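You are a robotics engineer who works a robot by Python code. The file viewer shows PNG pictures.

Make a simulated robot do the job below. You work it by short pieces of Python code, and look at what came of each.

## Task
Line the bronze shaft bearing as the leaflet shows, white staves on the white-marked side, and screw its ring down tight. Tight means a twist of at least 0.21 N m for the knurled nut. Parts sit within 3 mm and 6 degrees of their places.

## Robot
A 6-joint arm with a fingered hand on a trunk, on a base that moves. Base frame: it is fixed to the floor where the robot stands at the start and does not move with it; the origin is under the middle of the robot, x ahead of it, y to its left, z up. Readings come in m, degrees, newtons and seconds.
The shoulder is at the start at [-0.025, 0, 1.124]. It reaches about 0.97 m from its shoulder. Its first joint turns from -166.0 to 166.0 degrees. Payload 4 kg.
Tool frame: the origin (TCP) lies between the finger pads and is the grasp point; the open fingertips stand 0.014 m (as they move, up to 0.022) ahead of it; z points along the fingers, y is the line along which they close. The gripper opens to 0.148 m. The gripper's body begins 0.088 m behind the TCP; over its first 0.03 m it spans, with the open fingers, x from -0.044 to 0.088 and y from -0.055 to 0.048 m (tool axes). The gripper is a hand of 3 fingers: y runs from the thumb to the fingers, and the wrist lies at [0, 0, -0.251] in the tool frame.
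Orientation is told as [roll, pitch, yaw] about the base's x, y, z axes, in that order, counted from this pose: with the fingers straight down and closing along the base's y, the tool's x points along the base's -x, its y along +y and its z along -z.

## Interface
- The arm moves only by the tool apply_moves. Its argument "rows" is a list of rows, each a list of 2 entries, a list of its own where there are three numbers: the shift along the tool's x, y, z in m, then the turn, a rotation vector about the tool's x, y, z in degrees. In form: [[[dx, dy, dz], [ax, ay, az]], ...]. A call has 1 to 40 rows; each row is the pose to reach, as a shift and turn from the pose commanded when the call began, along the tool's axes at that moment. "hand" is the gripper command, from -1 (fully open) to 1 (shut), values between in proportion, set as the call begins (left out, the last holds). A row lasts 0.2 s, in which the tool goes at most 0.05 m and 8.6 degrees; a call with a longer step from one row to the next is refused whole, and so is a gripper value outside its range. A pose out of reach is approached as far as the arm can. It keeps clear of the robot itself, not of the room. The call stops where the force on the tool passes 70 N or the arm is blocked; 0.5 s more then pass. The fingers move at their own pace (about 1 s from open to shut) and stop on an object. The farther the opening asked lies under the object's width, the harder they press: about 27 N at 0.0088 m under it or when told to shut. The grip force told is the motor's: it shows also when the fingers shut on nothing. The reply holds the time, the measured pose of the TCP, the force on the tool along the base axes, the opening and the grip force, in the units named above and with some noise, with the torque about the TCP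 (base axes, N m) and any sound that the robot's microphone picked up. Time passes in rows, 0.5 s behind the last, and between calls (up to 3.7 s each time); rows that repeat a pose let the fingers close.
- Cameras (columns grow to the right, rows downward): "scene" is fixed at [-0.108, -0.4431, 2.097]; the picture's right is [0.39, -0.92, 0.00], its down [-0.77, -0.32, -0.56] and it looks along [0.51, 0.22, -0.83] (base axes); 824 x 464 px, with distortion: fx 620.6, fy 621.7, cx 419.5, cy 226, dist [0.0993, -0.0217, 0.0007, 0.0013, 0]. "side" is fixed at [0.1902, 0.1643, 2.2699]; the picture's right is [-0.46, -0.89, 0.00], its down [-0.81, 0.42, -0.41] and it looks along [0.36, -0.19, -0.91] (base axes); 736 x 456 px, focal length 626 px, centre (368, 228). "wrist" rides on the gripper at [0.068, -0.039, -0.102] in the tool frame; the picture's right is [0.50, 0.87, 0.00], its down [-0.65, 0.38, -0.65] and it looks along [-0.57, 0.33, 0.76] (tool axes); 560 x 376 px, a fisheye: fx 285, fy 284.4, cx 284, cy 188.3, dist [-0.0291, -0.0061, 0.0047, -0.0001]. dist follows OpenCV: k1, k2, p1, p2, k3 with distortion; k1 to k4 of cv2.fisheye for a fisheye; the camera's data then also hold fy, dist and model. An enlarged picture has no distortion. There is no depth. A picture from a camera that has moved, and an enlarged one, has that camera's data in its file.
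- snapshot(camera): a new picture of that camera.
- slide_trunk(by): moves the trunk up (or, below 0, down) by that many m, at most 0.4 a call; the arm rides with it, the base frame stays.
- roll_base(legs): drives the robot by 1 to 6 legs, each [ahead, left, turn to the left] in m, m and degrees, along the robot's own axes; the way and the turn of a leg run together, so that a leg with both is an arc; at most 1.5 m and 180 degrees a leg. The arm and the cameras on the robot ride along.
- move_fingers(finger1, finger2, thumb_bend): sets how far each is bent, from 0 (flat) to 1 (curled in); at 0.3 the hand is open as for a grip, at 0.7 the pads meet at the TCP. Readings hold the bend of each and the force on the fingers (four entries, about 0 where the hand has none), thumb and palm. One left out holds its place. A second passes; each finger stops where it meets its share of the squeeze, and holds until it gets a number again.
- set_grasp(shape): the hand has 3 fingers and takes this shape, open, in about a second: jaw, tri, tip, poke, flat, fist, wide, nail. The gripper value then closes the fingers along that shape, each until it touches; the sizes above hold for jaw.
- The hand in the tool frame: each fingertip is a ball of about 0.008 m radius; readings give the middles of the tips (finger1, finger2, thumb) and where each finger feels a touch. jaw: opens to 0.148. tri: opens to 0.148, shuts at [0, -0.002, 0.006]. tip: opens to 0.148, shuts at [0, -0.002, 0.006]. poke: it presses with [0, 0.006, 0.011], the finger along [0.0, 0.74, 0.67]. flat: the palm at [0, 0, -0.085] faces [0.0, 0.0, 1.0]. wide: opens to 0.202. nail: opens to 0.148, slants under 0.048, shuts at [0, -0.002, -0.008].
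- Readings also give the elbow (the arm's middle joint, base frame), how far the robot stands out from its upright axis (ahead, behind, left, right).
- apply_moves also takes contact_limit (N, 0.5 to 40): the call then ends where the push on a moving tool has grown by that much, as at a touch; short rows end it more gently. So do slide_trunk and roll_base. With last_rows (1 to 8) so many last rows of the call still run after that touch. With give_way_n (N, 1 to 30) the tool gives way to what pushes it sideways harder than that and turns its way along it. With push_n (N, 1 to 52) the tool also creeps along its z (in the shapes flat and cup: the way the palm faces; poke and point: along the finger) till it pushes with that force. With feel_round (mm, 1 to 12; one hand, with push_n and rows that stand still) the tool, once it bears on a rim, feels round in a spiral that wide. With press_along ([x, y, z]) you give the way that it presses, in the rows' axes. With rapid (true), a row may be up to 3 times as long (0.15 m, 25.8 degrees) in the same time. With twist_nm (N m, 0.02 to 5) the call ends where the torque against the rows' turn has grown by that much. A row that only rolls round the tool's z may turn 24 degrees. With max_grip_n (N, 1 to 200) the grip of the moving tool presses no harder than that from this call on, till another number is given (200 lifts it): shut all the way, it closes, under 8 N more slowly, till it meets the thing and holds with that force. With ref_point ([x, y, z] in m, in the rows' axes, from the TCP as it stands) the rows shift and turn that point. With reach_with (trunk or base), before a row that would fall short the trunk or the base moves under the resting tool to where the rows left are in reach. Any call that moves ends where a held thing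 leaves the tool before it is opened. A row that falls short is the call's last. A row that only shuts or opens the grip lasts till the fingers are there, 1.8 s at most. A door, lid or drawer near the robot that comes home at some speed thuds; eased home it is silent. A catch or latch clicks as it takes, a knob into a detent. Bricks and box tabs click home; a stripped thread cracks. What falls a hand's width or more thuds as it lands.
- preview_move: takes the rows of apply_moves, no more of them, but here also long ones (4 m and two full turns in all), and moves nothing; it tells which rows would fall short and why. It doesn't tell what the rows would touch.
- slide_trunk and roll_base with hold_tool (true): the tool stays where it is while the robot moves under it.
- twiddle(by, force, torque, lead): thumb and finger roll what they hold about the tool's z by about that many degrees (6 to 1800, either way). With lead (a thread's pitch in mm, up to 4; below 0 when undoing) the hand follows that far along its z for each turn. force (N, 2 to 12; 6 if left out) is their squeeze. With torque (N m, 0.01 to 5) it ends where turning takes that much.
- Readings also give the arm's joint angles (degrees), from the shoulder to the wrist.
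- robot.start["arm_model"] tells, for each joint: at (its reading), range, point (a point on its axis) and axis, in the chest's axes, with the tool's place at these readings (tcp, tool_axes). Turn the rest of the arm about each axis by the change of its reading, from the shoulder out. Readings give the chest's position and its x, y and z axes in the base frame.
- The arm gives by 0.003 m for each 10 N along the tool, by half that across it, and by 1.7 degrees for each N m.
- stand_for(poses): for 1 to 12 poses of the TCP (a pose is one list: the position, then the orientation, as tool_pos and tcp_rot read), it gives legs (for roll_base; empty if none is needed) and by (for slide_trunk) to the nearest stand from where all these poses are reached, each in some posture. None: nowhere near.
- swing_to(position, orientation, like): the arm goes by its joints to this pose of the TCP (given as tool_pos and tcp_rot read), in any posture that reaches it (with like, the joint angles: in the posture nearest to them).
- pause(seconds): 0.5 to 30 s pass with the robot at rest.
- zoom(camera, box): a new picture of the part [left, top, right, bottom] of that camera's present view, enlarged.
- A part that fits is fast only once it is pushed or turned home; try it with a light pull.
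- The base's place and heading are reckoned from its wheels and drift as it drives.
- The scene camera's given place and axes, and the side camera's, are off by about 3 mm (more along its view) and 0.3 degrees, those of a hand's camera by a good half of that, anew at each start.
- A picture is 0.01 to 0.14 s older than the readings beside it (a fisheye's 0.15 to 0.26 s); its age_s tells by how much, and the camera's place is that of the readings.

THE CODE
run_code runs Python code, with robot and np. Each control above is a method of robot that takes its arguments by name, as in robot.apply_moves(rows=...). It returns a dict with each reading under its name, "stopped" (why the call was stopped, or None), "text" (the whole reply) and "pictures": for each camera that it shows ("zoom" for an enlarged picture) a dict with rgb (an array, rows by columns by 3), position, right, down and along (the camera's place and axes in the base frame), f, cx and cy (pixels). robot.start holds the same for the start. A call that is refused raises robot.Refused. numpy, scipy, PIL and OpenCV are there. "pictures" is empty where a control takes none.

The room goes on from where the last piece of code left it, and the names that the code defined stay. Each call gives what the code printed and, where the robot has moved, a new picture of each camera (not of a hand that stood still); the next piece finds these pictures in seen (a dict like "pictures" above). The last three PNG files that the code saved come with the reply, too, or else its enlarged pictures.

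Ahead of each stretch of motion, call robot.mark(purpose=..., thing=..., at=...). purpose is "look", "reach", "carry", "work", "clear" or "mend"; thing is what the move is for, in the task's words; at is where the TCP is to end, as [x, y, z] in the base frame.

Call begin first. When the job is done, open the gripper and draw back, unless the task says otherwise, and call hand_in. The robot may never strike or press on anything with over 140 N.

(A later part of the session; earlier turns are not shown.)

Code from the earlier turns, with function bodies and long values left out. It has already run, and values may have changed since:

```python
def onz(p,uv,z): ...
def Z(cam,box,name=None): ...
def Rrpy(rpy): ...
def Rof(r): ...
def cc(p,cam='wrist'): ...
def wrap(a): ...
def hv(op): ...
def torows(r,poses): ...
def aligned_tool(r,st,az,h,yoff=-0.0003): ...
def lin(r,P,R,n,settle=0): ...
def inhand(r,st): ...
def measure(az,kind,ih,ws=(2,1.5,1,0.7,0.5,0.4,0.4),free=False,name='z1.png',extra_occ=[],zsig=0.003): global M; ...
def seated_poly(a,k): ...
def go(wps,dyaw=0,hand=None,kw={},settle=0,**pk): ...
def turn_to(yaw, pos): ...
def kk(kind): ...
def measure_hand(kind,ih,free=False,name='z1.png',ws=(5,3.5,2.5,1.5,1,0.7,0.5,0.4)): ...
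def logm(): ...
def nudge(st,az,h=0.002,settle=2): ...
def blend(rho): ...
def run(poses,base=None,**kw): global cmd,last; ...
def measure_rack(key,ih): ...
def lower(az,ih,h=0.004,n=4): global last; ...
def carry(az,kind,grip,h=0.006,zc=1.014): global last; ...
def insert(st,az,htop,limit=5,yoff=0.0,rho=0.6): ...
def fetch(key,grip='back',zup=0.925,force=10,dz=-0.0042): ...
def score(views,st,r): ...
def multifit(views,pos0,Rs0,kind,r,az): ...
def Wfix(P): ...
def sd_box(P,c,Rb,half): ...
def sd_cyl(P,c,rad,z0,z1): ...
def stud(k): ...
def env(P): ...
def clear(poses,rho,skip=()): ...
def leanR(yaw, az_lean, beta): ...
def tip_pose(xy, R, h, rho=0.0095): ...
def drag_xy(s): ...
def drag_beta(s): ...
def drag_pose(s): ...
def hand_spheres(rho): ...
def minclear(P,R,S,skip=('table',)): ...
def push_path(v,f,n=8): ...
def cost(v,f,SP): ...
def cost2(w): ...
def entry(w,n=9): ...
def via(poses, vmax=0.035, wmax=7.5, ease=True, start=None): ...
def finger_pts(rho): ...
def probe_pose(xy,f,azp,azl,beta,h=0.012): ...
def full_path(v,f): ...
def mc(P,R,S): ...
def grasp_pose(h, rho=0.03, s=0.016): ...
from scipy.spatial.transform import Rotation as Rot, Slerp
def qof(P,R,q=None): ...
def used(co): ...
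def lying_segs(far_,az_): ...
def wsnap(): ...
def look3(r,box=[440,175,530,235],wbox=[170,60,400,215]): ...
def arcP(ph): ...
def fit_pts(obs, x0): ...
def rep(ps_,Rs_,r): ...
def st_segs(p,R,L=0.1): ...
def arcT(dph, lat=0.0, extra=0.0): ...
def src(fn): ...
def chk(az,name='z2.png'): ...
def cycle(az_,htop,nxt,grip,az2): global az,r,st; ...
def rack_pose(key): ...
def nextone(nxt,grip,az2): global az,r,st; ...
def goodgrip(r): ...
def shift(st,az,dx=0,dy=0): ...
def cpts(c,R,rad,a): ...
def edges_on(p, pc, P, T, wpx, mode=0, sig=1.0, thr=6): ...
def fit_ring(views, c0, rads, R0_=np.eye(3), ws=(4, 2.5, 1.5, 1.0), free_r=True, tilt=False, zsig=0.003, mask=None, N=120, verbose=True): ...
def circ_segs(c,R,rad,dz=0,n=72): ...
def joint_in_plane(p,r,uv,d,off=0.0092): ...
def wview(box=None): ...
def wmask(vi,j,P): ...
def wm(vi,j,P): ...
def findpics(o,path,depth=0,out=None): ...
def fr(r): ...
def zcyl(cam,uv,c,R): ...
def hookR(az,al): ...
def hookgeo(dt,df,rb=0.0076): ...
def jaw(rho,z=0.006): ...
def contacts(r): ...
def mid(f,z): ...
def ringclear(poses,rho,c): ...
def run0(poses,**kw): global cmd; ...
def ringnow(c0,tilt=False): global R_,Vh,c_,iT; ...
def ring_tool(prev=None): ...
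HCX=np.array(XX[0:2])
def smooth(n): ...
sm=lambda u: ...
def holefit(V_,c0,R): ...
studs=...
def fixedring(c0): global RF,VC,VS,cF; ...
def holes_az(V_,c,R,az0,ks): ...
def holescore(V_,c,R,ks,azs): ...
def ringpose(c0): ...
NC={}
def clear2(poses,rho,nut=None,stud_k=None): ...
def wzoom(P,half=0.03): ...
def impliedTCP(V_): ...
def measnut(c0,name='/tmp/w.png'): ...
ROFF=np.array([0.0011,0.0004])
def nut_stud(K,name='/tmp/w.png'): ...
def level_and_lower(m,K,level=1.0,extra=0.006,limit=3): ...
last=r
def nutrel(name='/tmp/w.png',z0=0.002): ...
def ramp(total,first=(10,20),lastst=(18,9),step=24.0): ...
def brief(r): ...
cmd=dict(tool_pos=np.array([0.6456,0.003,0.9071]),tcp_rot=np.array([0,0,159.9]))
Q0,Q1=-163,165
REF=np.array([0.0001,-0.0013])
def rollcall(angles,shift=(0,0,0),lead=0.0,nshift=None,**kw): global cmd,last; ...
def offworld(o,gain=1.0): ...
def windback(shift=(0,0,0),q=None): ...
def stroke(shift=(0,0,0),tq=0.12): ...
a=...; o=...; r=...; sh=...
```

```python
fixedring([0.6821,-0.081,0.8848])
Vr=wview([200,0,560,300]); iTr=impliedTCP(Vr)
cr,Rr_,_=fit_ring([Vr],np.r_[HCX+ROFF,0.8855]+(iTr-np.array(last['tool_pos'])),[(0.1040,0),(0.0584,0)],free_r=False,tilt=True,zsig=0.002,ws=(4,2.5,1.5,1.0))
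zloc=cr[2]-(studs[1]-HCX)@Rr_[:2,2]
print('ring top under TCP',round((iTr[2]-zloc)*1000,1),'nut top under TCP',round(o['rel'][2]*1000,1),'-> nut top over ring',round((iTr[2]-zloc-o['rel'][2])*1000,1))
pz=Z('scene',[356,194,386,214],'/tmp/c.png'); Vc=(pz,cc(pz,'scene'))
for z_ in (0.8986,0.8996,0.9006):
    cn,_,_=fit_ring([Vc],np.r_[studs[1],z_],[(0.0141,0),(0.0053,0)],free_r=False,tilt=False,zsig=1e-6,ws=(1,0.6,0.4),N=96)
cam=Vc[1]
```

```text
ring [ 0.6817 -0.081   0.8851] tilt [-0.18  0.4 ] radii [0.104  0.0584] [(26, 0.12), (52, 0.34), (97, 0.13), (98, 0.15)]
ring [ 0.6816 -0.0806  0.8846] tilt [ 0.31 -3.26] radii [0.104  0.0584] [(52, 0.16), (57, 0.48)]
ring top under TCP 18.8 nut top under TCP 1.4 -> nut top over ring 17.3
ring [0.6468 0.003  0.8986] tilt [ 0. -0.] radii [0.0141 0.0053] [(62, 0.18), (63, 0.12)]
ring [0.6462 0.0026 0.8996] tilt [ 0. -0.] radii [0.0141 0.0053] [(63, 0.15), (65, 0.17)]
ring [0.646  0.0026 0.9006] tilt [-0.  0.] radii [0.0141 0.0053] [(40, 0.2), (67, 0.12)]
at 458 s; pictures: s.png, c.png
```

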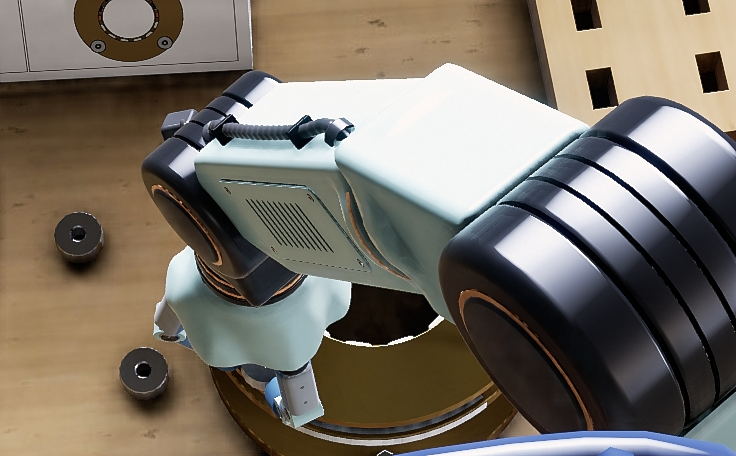

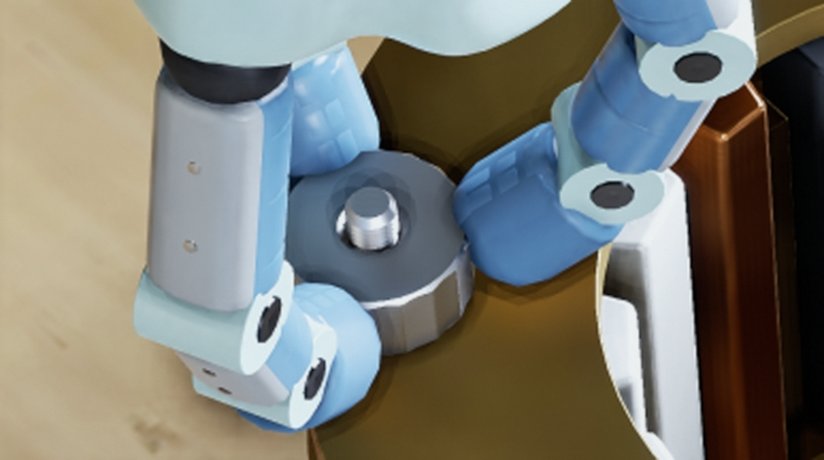

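```python
cmd=dict(tool_pos=np.array([0.6472,0.0012,0.9016]),tcp_rot=np.array([0,0,last['tcp_rot'][2]]))
r,a=windback(shift=(-0.0008,0.0003,0.0003),q=10); brief(r)
o=nutrel()
sh=offworld(o,0.8); print(sh)
r,a=rollcall([0,0],shift=sh,nshift=1,hand=1.0,max_grip_n=22); brief(r)
r,a=rollcall(list(np.arange(4,121,4.0)),twist_nm=0.28); brief(r); print(a)
r=robot.pause(seconds=0.5); last=r; print(r['text'])
```

```text
t 461.1 pos [0.6463, 0.001, 0.9036] q7 9.7 F [0.7, 0.6, -0.4] Tz 0.05 op 0.0386 ff [0.1, 0.0, 0.1]  
nut top in tool mm [ 1.8 -1.5  2.4] world [0.6447 0.0031 0.8995]
[-0.0003  0.0014  0.    ]
t 461.9 pos [0.6466, 0.0027, 0.9024] q7 10.1 F [0.3, 0.1, 1.0] Tz -0.02 op 0.0239 ff [1.8, 2.1, 1.9]  
t 463.6 pos [0.6471, 0.0021, 0.9026] q7 26.2 F [0.4, -0.7, -0.4] Tz 0.28 op 0.0262 ff [19.2, 20.4, 21.6] stopped in row 5: the torque grew by the amount asked; the commanded pose is now the measured one 
16.1
time_s: 464.1
tool_pos: [0.6472, 0.0021, 0.9026]
tcp_rot: [-0.1, 0.1, -99.3]
wrist_force: [1.3, -0.4, 0.6]
mean force: [0.97, -1.07, 0.19]
ft_torque: [0.0, 0.06, 0.33]
opening: 0.0261
grasp_force: 21.9
shape: tip
bend: [0.64, 0.65, 0.63]
finger forces: [18.1, 21.6, 0.0, 0.0, 22.0, 0.0]
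fingertips: [[0.018, 0.0073, 0.0051], [-0.0137, 0.0115, 0.0049], [-0.0005, -0.0198, 0.0049]]
touch: [[0.0142, 0.0037, 0.0044], [-0.0107, 0.0077, 0.0047], [0.0004, -0.0143, 0.0049]]
joint angles: [-14.4, 23.7, 0.0, 116.7, -3.5, 32.4, 26.1]
elbow: [0.439, -0.059, 1.4238]
trunk travel left (down, up): [-0.274, 0.043]
robot x, y, heading: [0.2405, -0.1037, -0.4]
stands out: [0.46, 0.279, 0.35, 0.26]
chest position: [0.1877, -0.1026, 1.1274]
chest axes: [[0.991, -0.0061, -0.1338], [0.0062, 1.0, 0.0001], [0.1338, -0.0009, 0.991]]
at 464 s; pictures: scene, wrist, side, w.png
```

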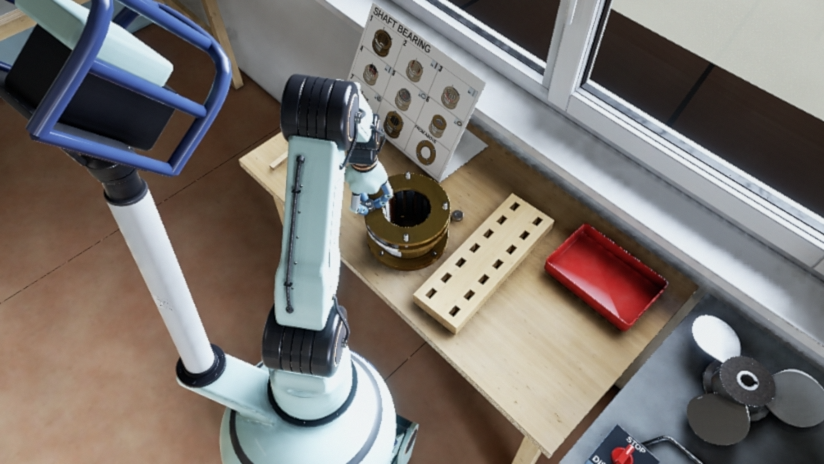

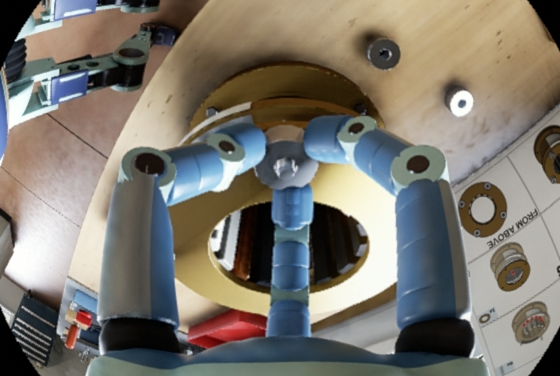

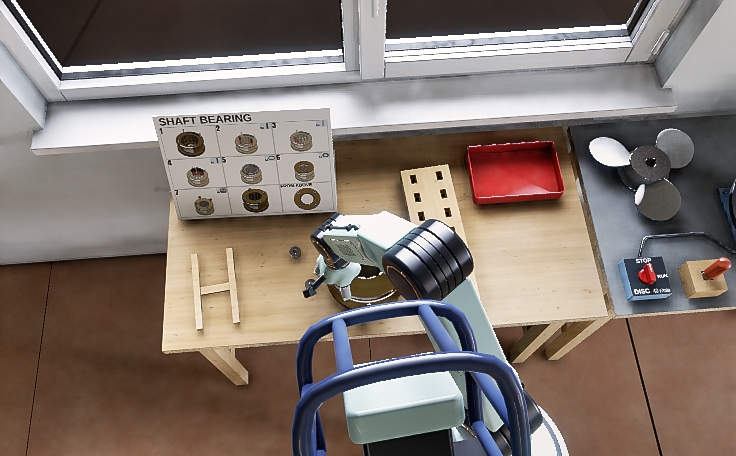

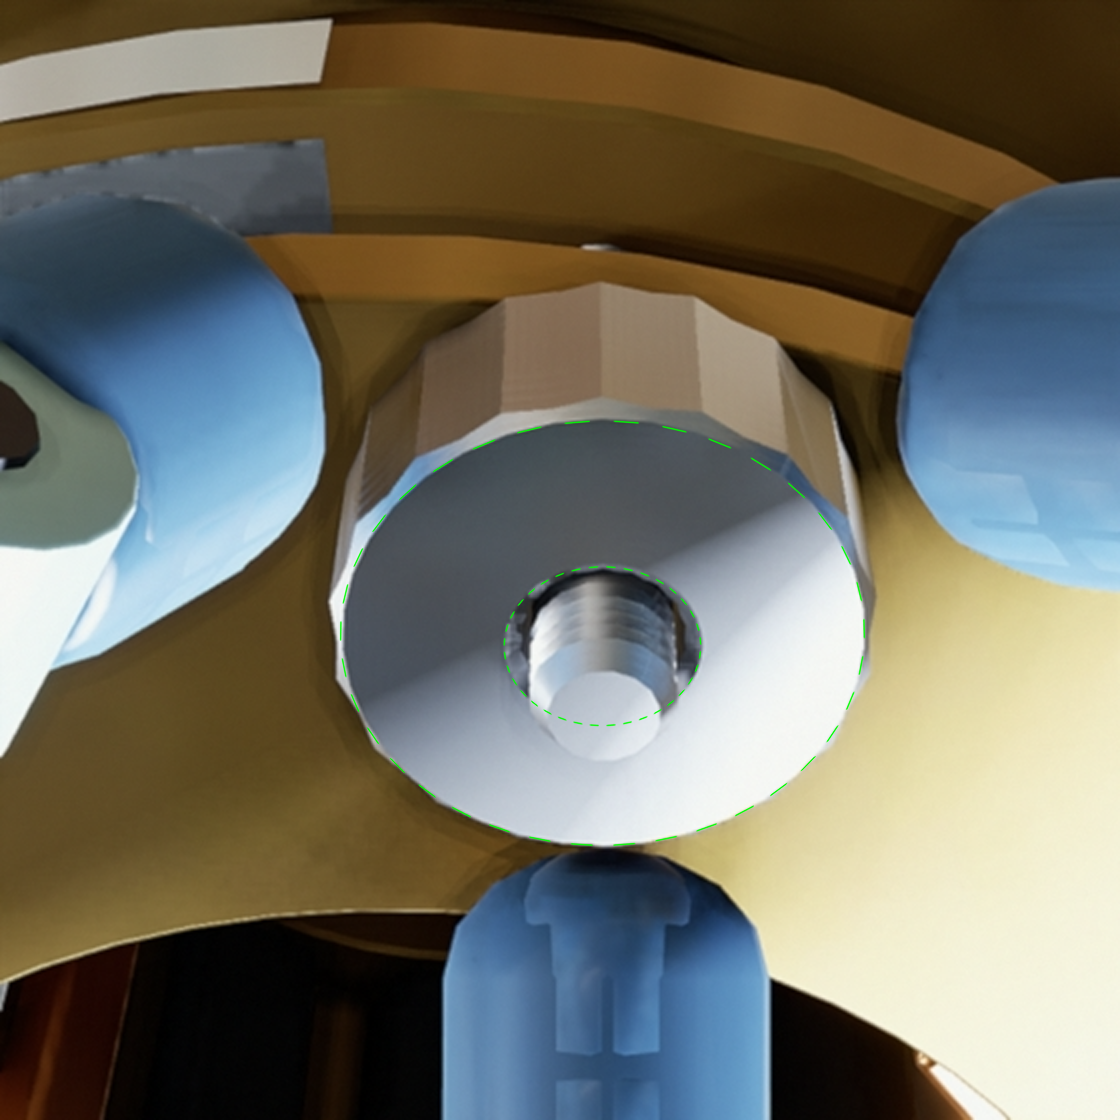

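```python
done_studs=[1]; left=[0,1,3]
DXY=np.array([-0.0008,-0.0014])   # arm frame minus fixed cameras, as found at the first nut
def tiltR(out_,tl_,yaw): return Rot.from_rotvec(np.cross([0,0,1.],out_)*np.radians(tl_)).as_matrix()@Rrpy([0,0,yaw])
def tippose(xy,zc,R_): return (np.r_[xy,zc]-R_[:,2]*0.006,R_)
def unwrapped_path(keys,vmax=0.04,wmax=8.0,wroll=22.0):
    """keys: (xyz of tip centre, tilt vector (deg, xy), yaw unwrapped); smooth spline, eased"""
    from scipy.interpolate import PchipInterpolator
    K_=np.array([np.r_[k[0],k[1],k[2]] for k in keys])
    d=np.maximum.reduce([np.linalg.norm(np.diff(K_[:,:3],axis=0),axis=1)/vmax,np.hypot(np.linalg.norm(np.diff(K_[:,3:5],axis=0),axis=1),np.diff(K_[:,5]))/wmax])+1e-6
    T=np.r_[0,np.cumsum(d)]; f=PchipInterpolator(T,K_,axis=0)
    u=np.linspace(0,T[-1],2000); X_=f(u); dX=np.diff(X_,axis=0)
    ds=np.maximum(np.linalg.norm(dX[:,:3],axis=1)/vmax,np.hypot(np.linalg.norm(dX[:,3:5],axis=1),dX[:,5])/wmax)+1e-9
    s=np.r_[0,np.cumsum(ds)]; sm_=(s[1:]+s[:-1])/2
    sp=np.minimum(1,np.minimum(0.3+0.7*sm_,0.15+0.6*(s[-1]-sm_)))
    t=np.r_[0,np.cumsum(ds/sp)]; n=int(np.ceil(t[-1]))
    X_=f(np.interp(np.arange(1,n+1)/n*t[-1],t,u)); out=[]
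    for x in X_:
        R_=Rot.from_rotvec(np.cross([0,0,1.],np.r_[np.radians(x[3:5]),0])).as_matrix()@Rrpy([0,0,x[5]])
        out.append((x[:3]-R_[:,2]*0.006,R_))
    return out
def here():
    return np.array(cmd['tool_pos'])+Rof(cmd)[:,2]*0.006
print(cmd,last['joint angles'][6])
i=3; nxy=NC[i][:2]+DXY; out_=(nxy-HCX)/np.linalg.norm(nxy-HCX); TL=10.5
for yaw in (45,165,-75,-195):
    R_=tiltR(np.r_[out_,0],TL,yaw); P_,_=tippose(nxy,0.7758,R_); print(yaw,qof(P_,R_)[0].round(0),clear2([(P_,R_)],0.029,nut=i))
```

```text
{'tool_pos': array([0.6461, 0.0029, 0.9019]), 'tcp_rot': array([  0. ,   0. , -99.5])} 26.1
45 [  10.   55.    0.   75.    9.   51. -152.] {'flange': (20.1, 0, 'link'), 'foot': (16.7, 0, 'tip'), 'table': (1.8, 0, 'tip'), 'ring': (8.6, 0, 'body')}
165 [  10.   55.    0.   75.    9.   51. -272.] {'flange': (20.1, 0, 'link'), 'foot': (16.7, 0, 'tip'), 'table': (1.8, 0, 'tip'), 'ring': (8.6, 0, 'body')}
-75 [ 10.  55.   0.  75.   9.  51. -32.] {'flange': (20.1, 0, 'link'), 'foot': (16.7, 0, 'tip'), 'staves': (9.0, 0, 'cam'), 'table': (1.8, 0, 'tip'), 'ring': (-1.4, 0, 'cam'), 'stud3': (16.2, 0, 'cam')}
-195 [  10.   55.    0.   75.    9.   51. -272.] {'flange': (20.1, 0, 'link'), 'foot': (16.7, 0, 'tip'), 'table': (1.8, 0, 'tip'), 'ring': (8.6, 0, 'body')}
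at 464 s; pictures: none, as the robot has not moved
```

```python
def unwrapped_path(keys,vmax=0.04,wmax=7.5,wroll=21.0):
    from scipy.interpolate import PchipInterpolator
    K_=np.array([np.r_[k[0],k[1],k[2]] for k in keys],float)
    def cost(dX):
        tl=np.linalg.norm(dX[:,3:5],axis=1)
        ang=np.where(tl>1e-9,np.hypot(tl,dX[:,5])/wmax,np.abs(dX[:,5])/wroll)
        return np.maximum(np.linalg.norm(dX[:,:3],axis=1)/vmax,ang)+1e-9
    T=np.r_[0,np.cumsum(cost(np.diff(K_,axis=0)))]; f=PchipInterpolator(T,K_,axis=0)
    u=np.linspace(0,T[-1],2000); ds=cost(np.diff(f(u),axis=0))
    s=np.r_[0,np.cumsum(ds)]; sm_=(s[1:]+s[:-1])/2
    sp=np.minimum(1,np.minimum(0.3+0.7*sm_,0.15+0.6*(s[-1]-sm_)))
    t=np.r_[0,np.cumsum(ds/sp)]; n=int(np.ceil(t[-1]))
    out=[]
    for x in f(np.interp(np.arange(1,n+1)/n*t[-1],t,u)):
        R_=Rot.from_rotvec(np.cross([0,0,1.],np.r_[np.radians(x[3:5]),0])).as_matrix()@Rrpy([0,0,x[5]])
        out.append((x[:3]-R_[:,2]*0.006,R_))
    return out
def steps(poses):
    Ps=[np.array(cmd['tool_pos'])]+[p_[0] for p_ in poses]; Rs=[Rof(cmd)]+[p_[1] for p_ in poses]; o_=[]
    for j in range(len(poses)):
        rv=np.degrees(Rot.from_matrix(Rs[j].T@Rs[j+1]).as_rotvec()); o_.append((round(np.linalg.norm(Ps[j+1]-Ps[j])*1000),round(float(np.hypot(rv[0],rv[1])),1),round(float(rv[2]),1)))
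    return o_
h=here(); y0=cmd['tcp_rot'][2]; z2=[0,0]
keys=[(h,z2,y0),(h+[0.002,-0.002,0.027],z2,y0+25),([0.715,-0.088,0.936],z2,y0+95),(np.r_[nxy+out_*0.012,0.922],z2,45),(np.r_[nxy+out_*0.016,0.865],out_*6,45),(np.r_[nxy+out_*0.008,0.82],out_*TL,45),(np.r_[nxy,0.7760],out_*TL,45)]
poses=unwrapped_path(keys); print(len(poses),steps(poses)); print(clear2(poses[1:],0.029,nut=3))
pv=robot.preview_move(rows=torows(cmd,poses)); print(pv['text'])
```

```text
15 [(11, 0.0, -8.3), (16, 0.0, -15.8), (16, 0.0, -19.6), (32, 0.0, -19.6), (37, 0.0, -18.3), (37, 0.0, -17.7), (37, 0.0, -16.0), (37, 0.0, -14.5), (37, 0.0, -13.1), (35, 3.1, -1.5), (37, 4.2, -0.0), (36, 3.2, -0.0), (23, 0.0, 0.0), (13, 0.0, 0.0), (8, 0.0, 0.0)]
{'flange': (19.8, 11, 'link'), 'foot': (16.8, 13, 'tip'), 'table': (2.0, 13, 'tip'), 'ring': (8.6, 13, 'body'), 'stud1': (12.6, 0, 'tip'), 'stud3': (24.2, 6, 'tip')}
every row is in reach
fingertips at the last pose, as now bent (base frame): [[0.764, -0.19, 0.778], [0.784, -0.164, 0.779], [0.795, -0.195, 0.774]]
at 464 s; pictures: scene, wrist, side
```

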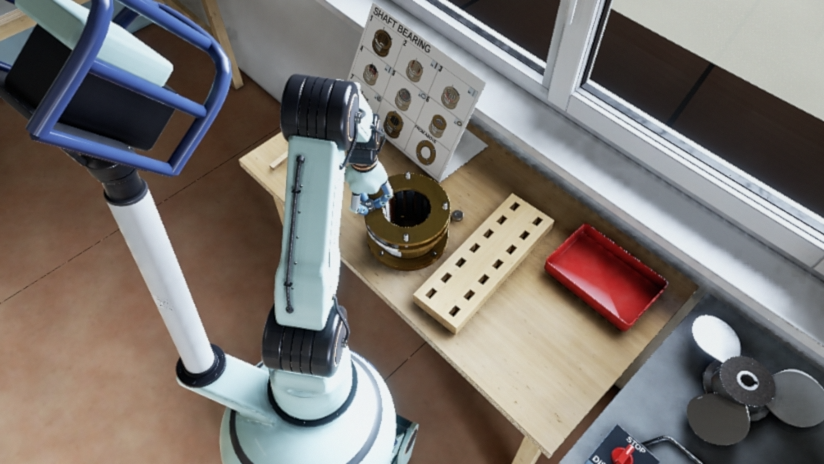

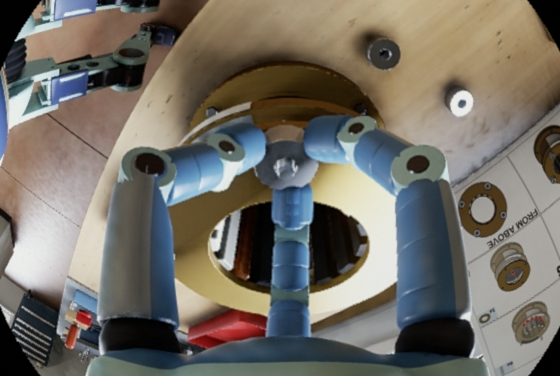

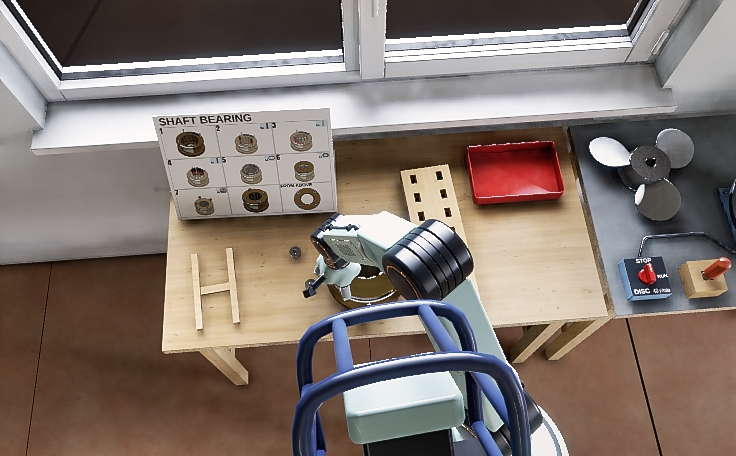

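```python
cmd=dict(tool_pos=np.array([0.6471,0.0021,0.9026]),tcp_rot=np.array([0,0,-99.3]))
h=here(); y0=cmd['tcp_rot'][2]
keys=[(h,z2,y0),(h+[0,0,0.008],z2,y0),(h+[0.003,-0.003,0.028],z2,y0+25),([0.715,-0.088,0.936],z2,y0+95),(np.r_[nxy+out_*0.012,0.922],z2,45),(np.r_[nxy+out_*0.016,0.865],out_*6,45),(np.r_[nxy+out_*0.008,0.82],out_*TL,45),(np.r_[nxy,0.7762],out_*TL,45)]
poses=[(np.array(cmd['tool_pos']),Rof(cmd))]+unwrapped_path(keys); print(steps(poses))
robot.mark(purpose='reach',thing='knurled nut',at=[float(v) for v in poses[-1][0].round(4)])
try:
    r=run(poses,base=cmd,hand=hv(0.043),max_grip_n=10); fr(r); contacts(r)
    c,iT,V_=measnut(NC[3]+[-0.0008,-0.0014,0.0005])
    print('tips centre',(iT+Rof(last)[:,2]*0.006).round(4))
    fixedring([0.6821,-0.081,0.8848])
except robot.Refused as e: print('refused',e)
```

```text
[(0, 0.0, 0.0), (15, 0.0, -3.0), (11, 0.0, -16.2), (12, 0.0, -19.9), (28, 0.0, -19.9), (37, 0.0, -19.5), (38, 0.0, -18.5), (38, 0.0, -16.5), (38, 0.0, -14.8), (38, 0.0, -13.4), (34, 2.8, -2.5), (38, 4.2, 0.0), (37, 3.5, -0.0), (24, 0.0, 0.0), (14, 0.0, 0.0), (8, 0.0, 0.0)]
refused row 3 steps farther than a row can; nothing moved
at 464 s; pictures: scene, wrist, side
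```

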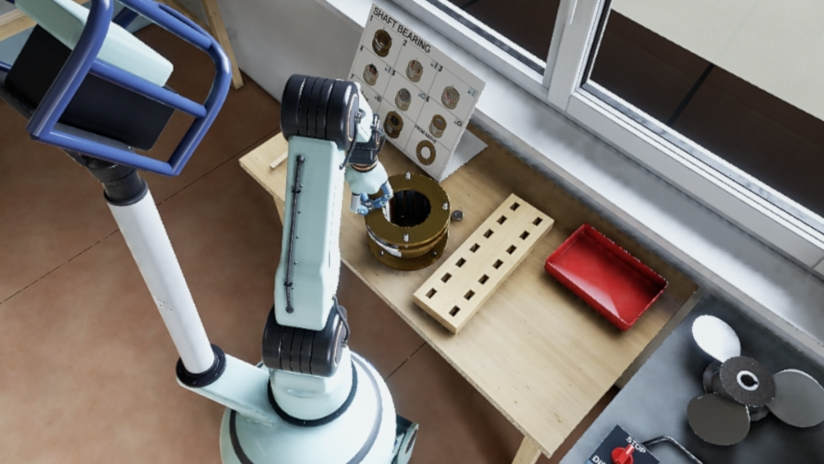

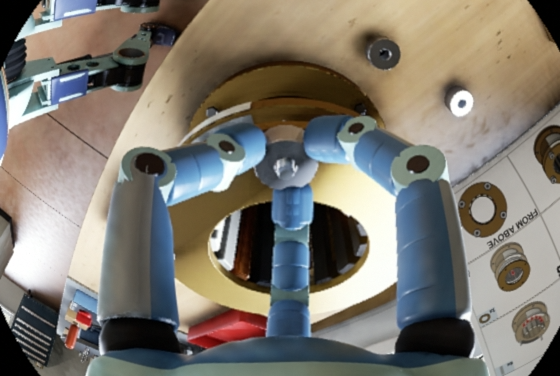

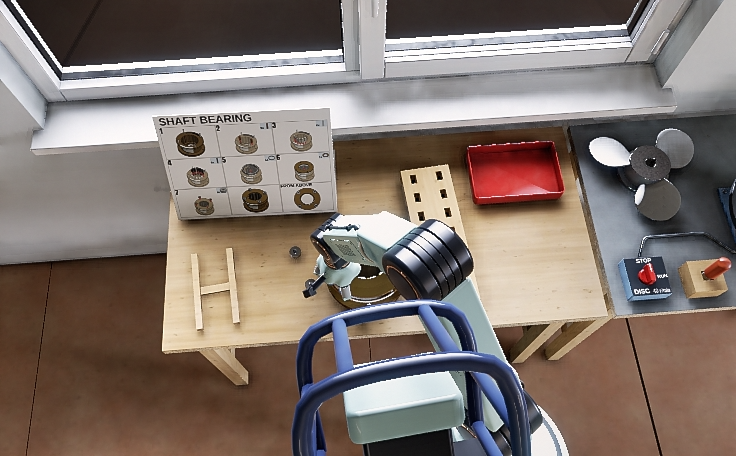

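```python
keys=[(h,z2,y0),(h+[0,0,0.008],z2,y0+1),(h+[0.004,-0.005,0.028],z2,y0+25),([0.715,-0.088,0.937],z2,y0+75),(np.r_[nxy+out_*0.013,0.922],z2,20),(np.r_[nxy+out_*0.017,0.865],out_*6,41),(np.r_[nxy+out_*0.008,0.82],out_*TL,45),(np.r_[nxy,0.7762],out_*TL,45)]
poses=[(np.array(cmd['tool_pos']),Rof(cmd))]+unwrapped_path(keys,wmax=8.2,wroll=8.2); print(steps(poses)); cl=clear2(poses[2:],0.0295,nut=3); print(cl)
if min(v[0] for k_,v in cl.items() if k_ not in ('table','stud1'))>6:
    r=run(poses,base=cmd,hand=hv(0.043),max_grip_n=10); fr(r); contacts(r)
    c,iT,V_=measnut(NC[3]+[-0.0008,-0.0014,0.0005])
    print('tips centre',(iT+Rof(last)[:,2]*0.006).round(4))
    fixedring([0.6821,-0.081,0.8848])
```

```text
[(0, 0.0, 0.0), (12, 0.0, -2.7), (8, 0.0, -6.5), (5, 0.0, -7.9), (4, 0.0, -7.9), (7, 0.0, -7.9), (13, 0.0, -7.9), (17, 0.0, -7.9), (20, 0.0, -7.9), (21, 0.0, -7.9), (21, 0.0, -7.9), (21, 0.0, -7.9), (27, 0.0, -7.9), (29, 0.0, -7.9), (27, 0.0, -7.9), (21, 0.0, -7.9), (11, 0.0, -7.9), (11, 1.0, -7.8), (20, 2.3, -7.5), (32, 3.6, -6.8), (37, 3.7, -3.0), (25, 0.0, -0.0), (14, 0.0, 0.0), (8, 0.0, 0.0)]
{'flange': (19.7, 20, 'link'), 'foot': (16.6, 21, 'tip'), 'table': (2.1, 21, 'tip'), 'ring': (8.6, 21, 'body'), 'stud1': (8.9, 0, 'tip')}
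off cmd [-2.26 -2.84 -0.3  -0.43  0.01 -0.52]
t 470.1 pos [0.7818, -0.1836, 0.7818] [10.2, 0.5, 44.5] F [-0.8, -0.3, -0.9] mean None T [0.01, 0.01, 0.03] op 0.0424 grip 0.0 ff [0.1, 0.0, 0.0, 0.1, 0.0, 0.0]
  rho [0.029  0.0293 0.0303] z [0.0059 0.0055 0.0059] touch [] stopped None
f1 no touch [ 0.7535 -0.1915  0.7786]
f2 no touch [ 0.7884 -0.1547  0.7789]
th no touch [ 0.8021 -0.204   0.7706]
ring [ 0.7843 -0.1804  0.775 ] tilt [-0.  0.] radii [0.0139 0.0052] [(53, 0.04), (55, 0.06)]
nut [ 0.7843 -0.1804  0.775 ] nut-iT [ 3.4  2.  -7.9] iT-cmd [-2.8 -1.2  0.9]
tips centre [ 0.7802 -0.1816  0.777 ]
ring [ 0.6815 -0.0807  0.886 ] tilt [-0.64  0.01] radii [0.104  0.0584] [(114, 0.11), (118, 0.21), (63, 0.12), (52, 0.13)]
at 470 s; pictures: scene, wrist, side, w.png, s.png, c.png
```

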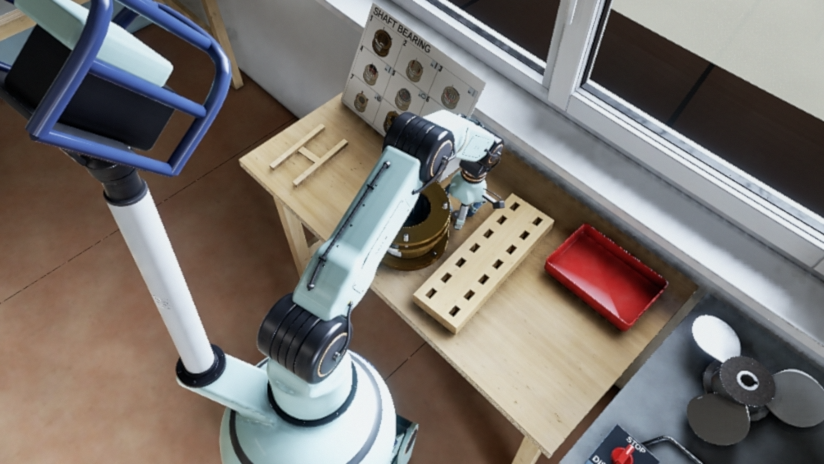

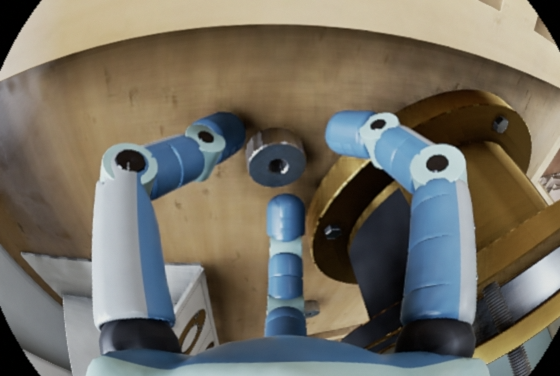

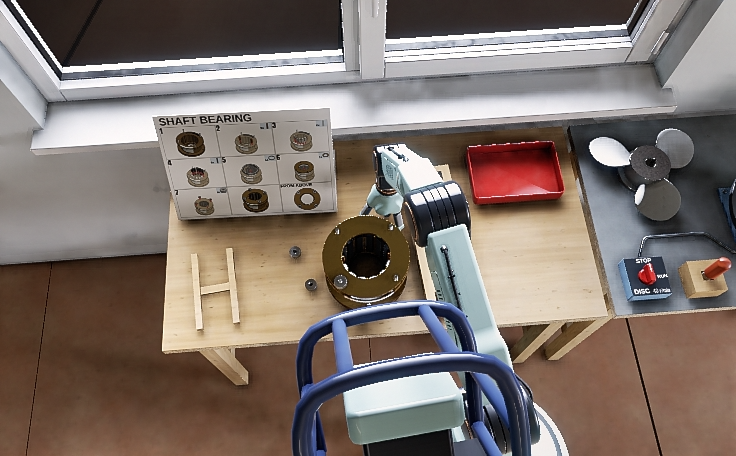

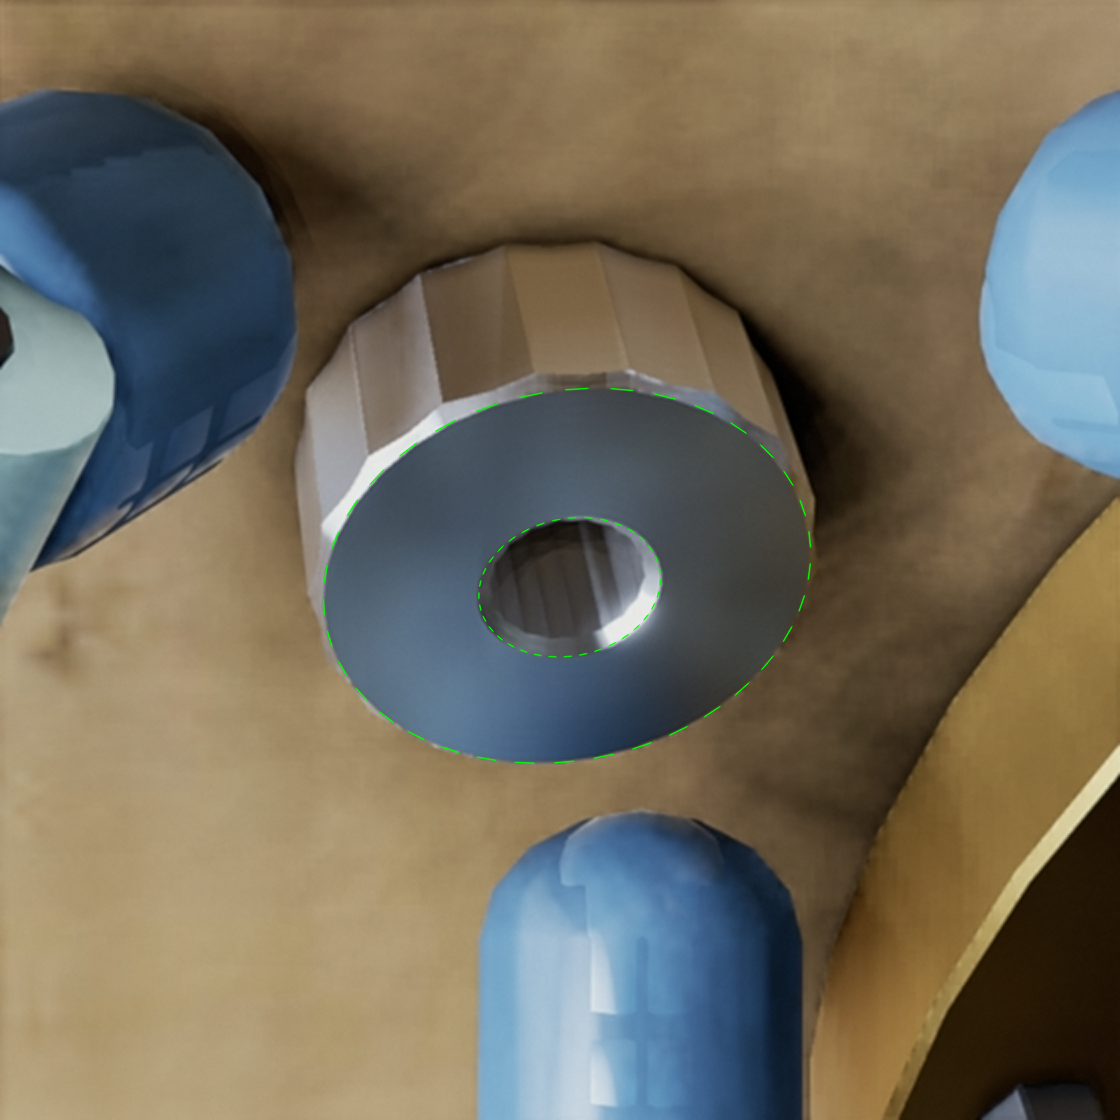

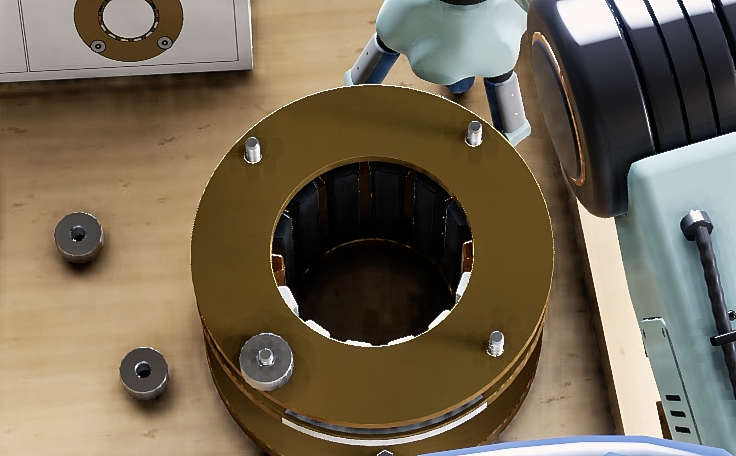

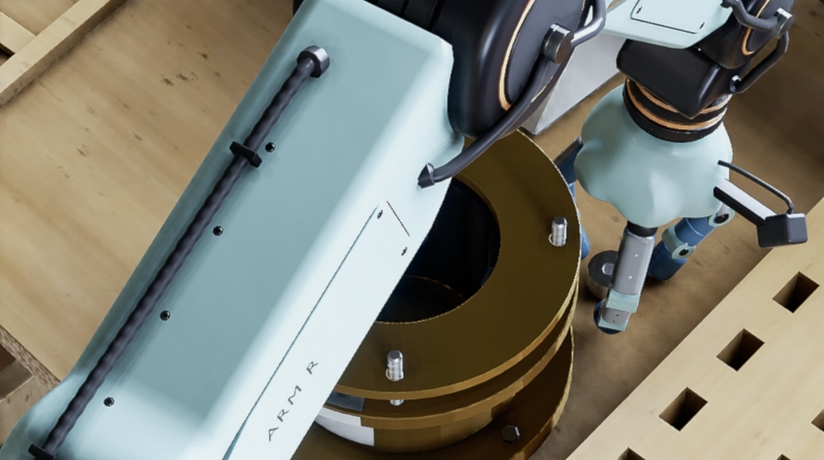

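```python
cmd=dict(tool_pos=np.array([0.7813,-0.1830,0.7819]),tcp_rot=np.array([10.2,0.5,44.5]))
def slide_out(nx,out_,tl0,yaw0,yaw1,dist=0.019):
    poses=[tippose(nx,0.7712+0.0245*np.sin(np.radians(tl0)),tiltR(np.r_[out_,0],tl0,yaw0))]*1
    for f in (0.06,0.25,0.5,0.75,0.93,1.0):
        tl_=tl0*(1-f**1.15)
        poses.append(tippose(nx+out_*dist*f,0.7712+0.0245*np.sin(np.radians(tl_)),tiltR(np.r_[out_,0],tl_,yaw0+(yaw1-yaw0)*f)))
    return poses
nx=here()[:2]+[0.003,0.0011]
poses=slide_out(nx,out_,10.2,44.6,45,dist=0.020); print(steps(poses),clear2(poses,0.0245,nut=3))
robot.mark(purpose='reach',thing='knurled nut',at=[float(v) for v in poses[-1][0].round(4)])
r=run(poses,base=cmd,hand=hv(0.0325)); fr(r)
o=nutrel()
```

```text
[(3, 0.2, -0.2), (1, 0.4, -0.0), (4, 1.7, -0.1), (5, 2.5, -0.1), (5, 2.7, -0.1), (3, 2.1, -0.1), (1, 0.8, -0.0)] {'flange': (15.4, 6, 'body'), 'foot': (18.9, 0, 'link'), 'table': (2.5, 0, 'tip'), 'ring': (9.0, 0, 'body')}
off cmd [-1.21  0.06  0.3   0.78  0.07 -0.2 ]
t 471.9 pos [0.7967, -0.195, 0.7775] [0.6, -0.5, 44.8] F [-0.3, 0.5, 0.3] mean None T [-0.03, -0.02, 0.0] op 0.0326 grip 0.0 ff [0.4, 0.5, 0.0, 0.0, 0.0, 0.0]
  rho [0.0257 0.0252 0.0239] z [0.0058 0.0065 0.0065] touch [(0.0172, 0.0057), (0.0181, 0.0063), None] stopped None
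nut top in tool mm [ 0.1 -0.3  5.8] world [ 0.7979 -0.1952  0.7715]
at 472 s; pictures: scene, wrist, side, w.png
```

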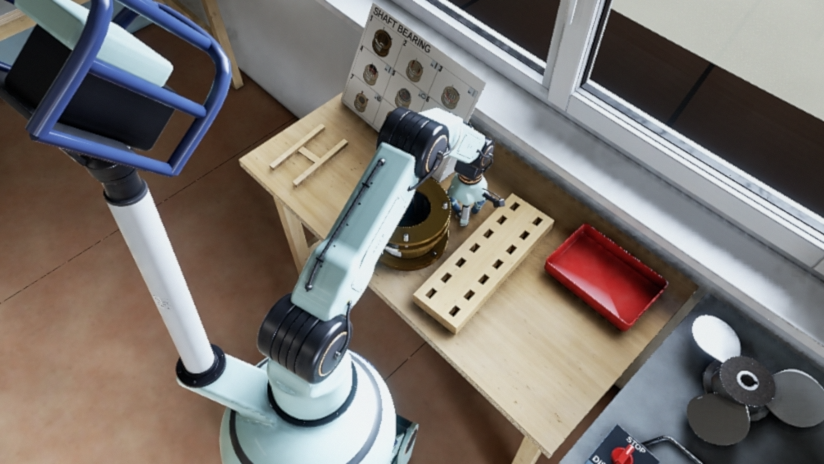

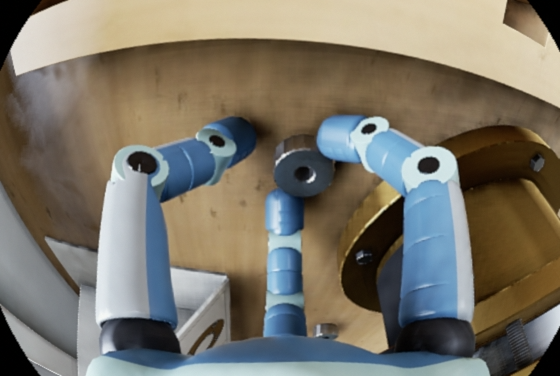

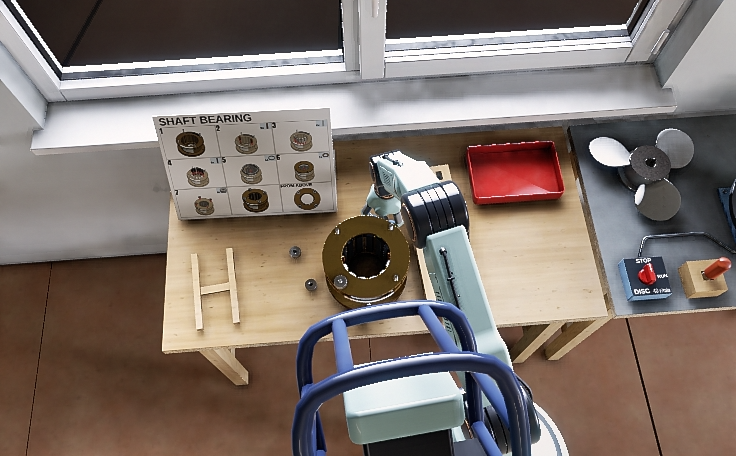

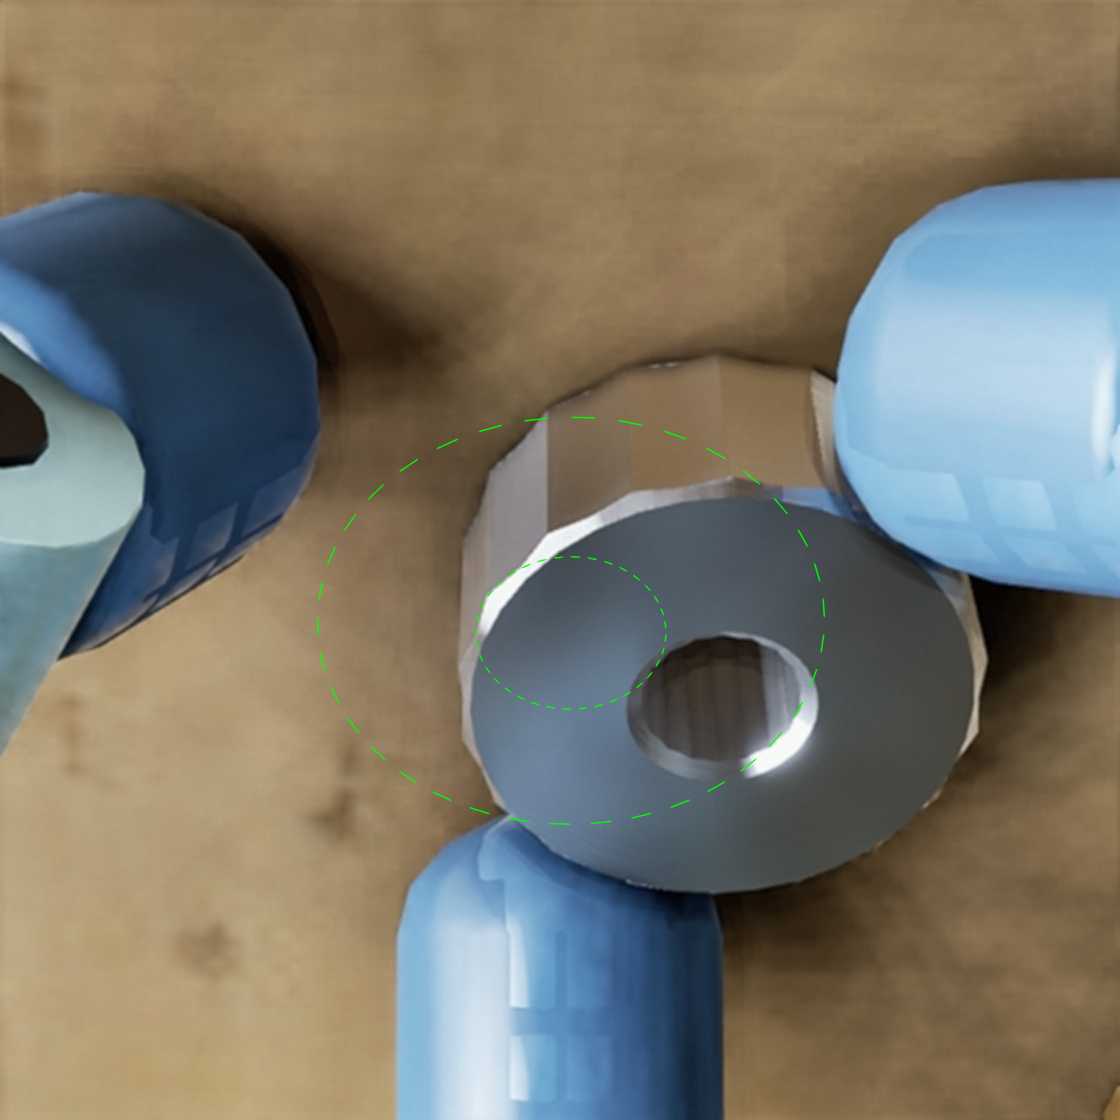

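```python
iT=o['iT']; c0=onz(o['V'][1],(722/2,706/2),iT[2]-0.0025)
cn,_,_=fit_ring([o['V']],c0,[(0.0141,0),(0.0053,0)],free_r=False,tilt=False,zsig=0.003,ws=(0.8,0.5,0.3),N=96)
rel=Rof(last).T@(cn-iT); print(rel*1000)
off_=Rof(last)@np.r_[rel[:2]-REF,0]; nx=np.array(cmd['tool_pos'])[:2]+off_[:2]; print(off_*1000,np.linalg.norm(nx-HCX))
zc=cmd['tool_pos'][2]-rel[2]-0.0042; print(zc)
Pg,Rg=tippose(nx,zc,tiltR(np.r_[out_,0],3.5,45)); print(clear2([(Pg,Rg)],0.024,nut=3))
```

```text
ring [ 0.7912 -0.1895  0.7752] tilt [-0. -0.] radii [0.0141 0.0053] [(87, 0.04), (84, 0.04)]
[1.448  8.6314 3.2737]
[-7.9547  6.0961  0.0922] 0.15297445433742565
0.769771257515076
{'flange': (12.8, 0, 'body'), 'table': (-0.4, 0, 'tip'), 'ring': (6.7, 0, 'body')}
at 472 s; pictures: none, as the robot has not moved
```

```python
Pg,Rg=tippose(nx,0.7713,tiltR(np.r_[out_,0],3.5,45)); Pn=np.array(cmd['tool_pos'])
poses=[(Pn+(Pg-Pn)*f,tiltR(np.r_[out_,0],3.5*f,45)) for f in (0.35,0.8,1.0)]
r=run(poses,base=cmd); fr(r)
r=run([(np.array(cmd['tool_pos']),Rof(cmd))]*2,base=cmd,hand=1.0,max_grip_n=10); fr(r); contacts(r)
o=nutrel()
```

```text
off cmd [-1.34  0.81 -0.29  0.33  0.1  -0.  ]
t 473.0 pos [0.7887, -0.1884, 0.777] [3.8, -0.1, 45.0] F [-0.4, -0.1, 0.8] mean None T [-0.03, 0.02, -0.03] op 0.0319 grip 0.1 ff [0.0, 0.0, 0.0, 0.0, 0.3, 0.0]
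  rho [0.0247 0.0244 0.0239] z [0.0063 0.0056 0.0065] touch [None, None, (0.026, 0.0152)] stopped None
off cmd [-0.84  0.79 -0.55  0.28  0.08 -0.  ]
t 474.2 pos [0.789, -0.1883, 0.7767] [3.8, -0.1, 45.0] F [-0.4, 0.1, 0.0] mean [0.12, -0.09, 0.33] T [0.0, 0.02, -0.01] op 0.0252 grip 7.0 ff [5.6, 6.3, 0.1, 0.1, 5.8, 0.0]
  rho [0.0182 0.0211 0.02  ] z [0.0051 0.0061 0.0057] touch [(0.0128, 0.0056), (0.0144, 0.0049), (0.014, 0.006)] stopped None
f1 tip [ 0.7711 -0.1926  0.7722] touch [ 0.7763 -0.191   0.7715] elev -6.9 len 5.5
f2 tip [ 0.794  -0.1676  0.7714] touch [ 0.7923 -0.1741  0.7723] elev 8.2 len 6.8
th tip [ 0.8024 -0.2026  0.7697] touch [ 0.7999 -0.1964  0.7698] elev 0.9 len 6.6
nut top in tool mm [-0.9 -0.3  2.6] world [ 0.7904 -0.1884  0.7746]
at 474 s; pictures: scene, wrist, side, w.png
```

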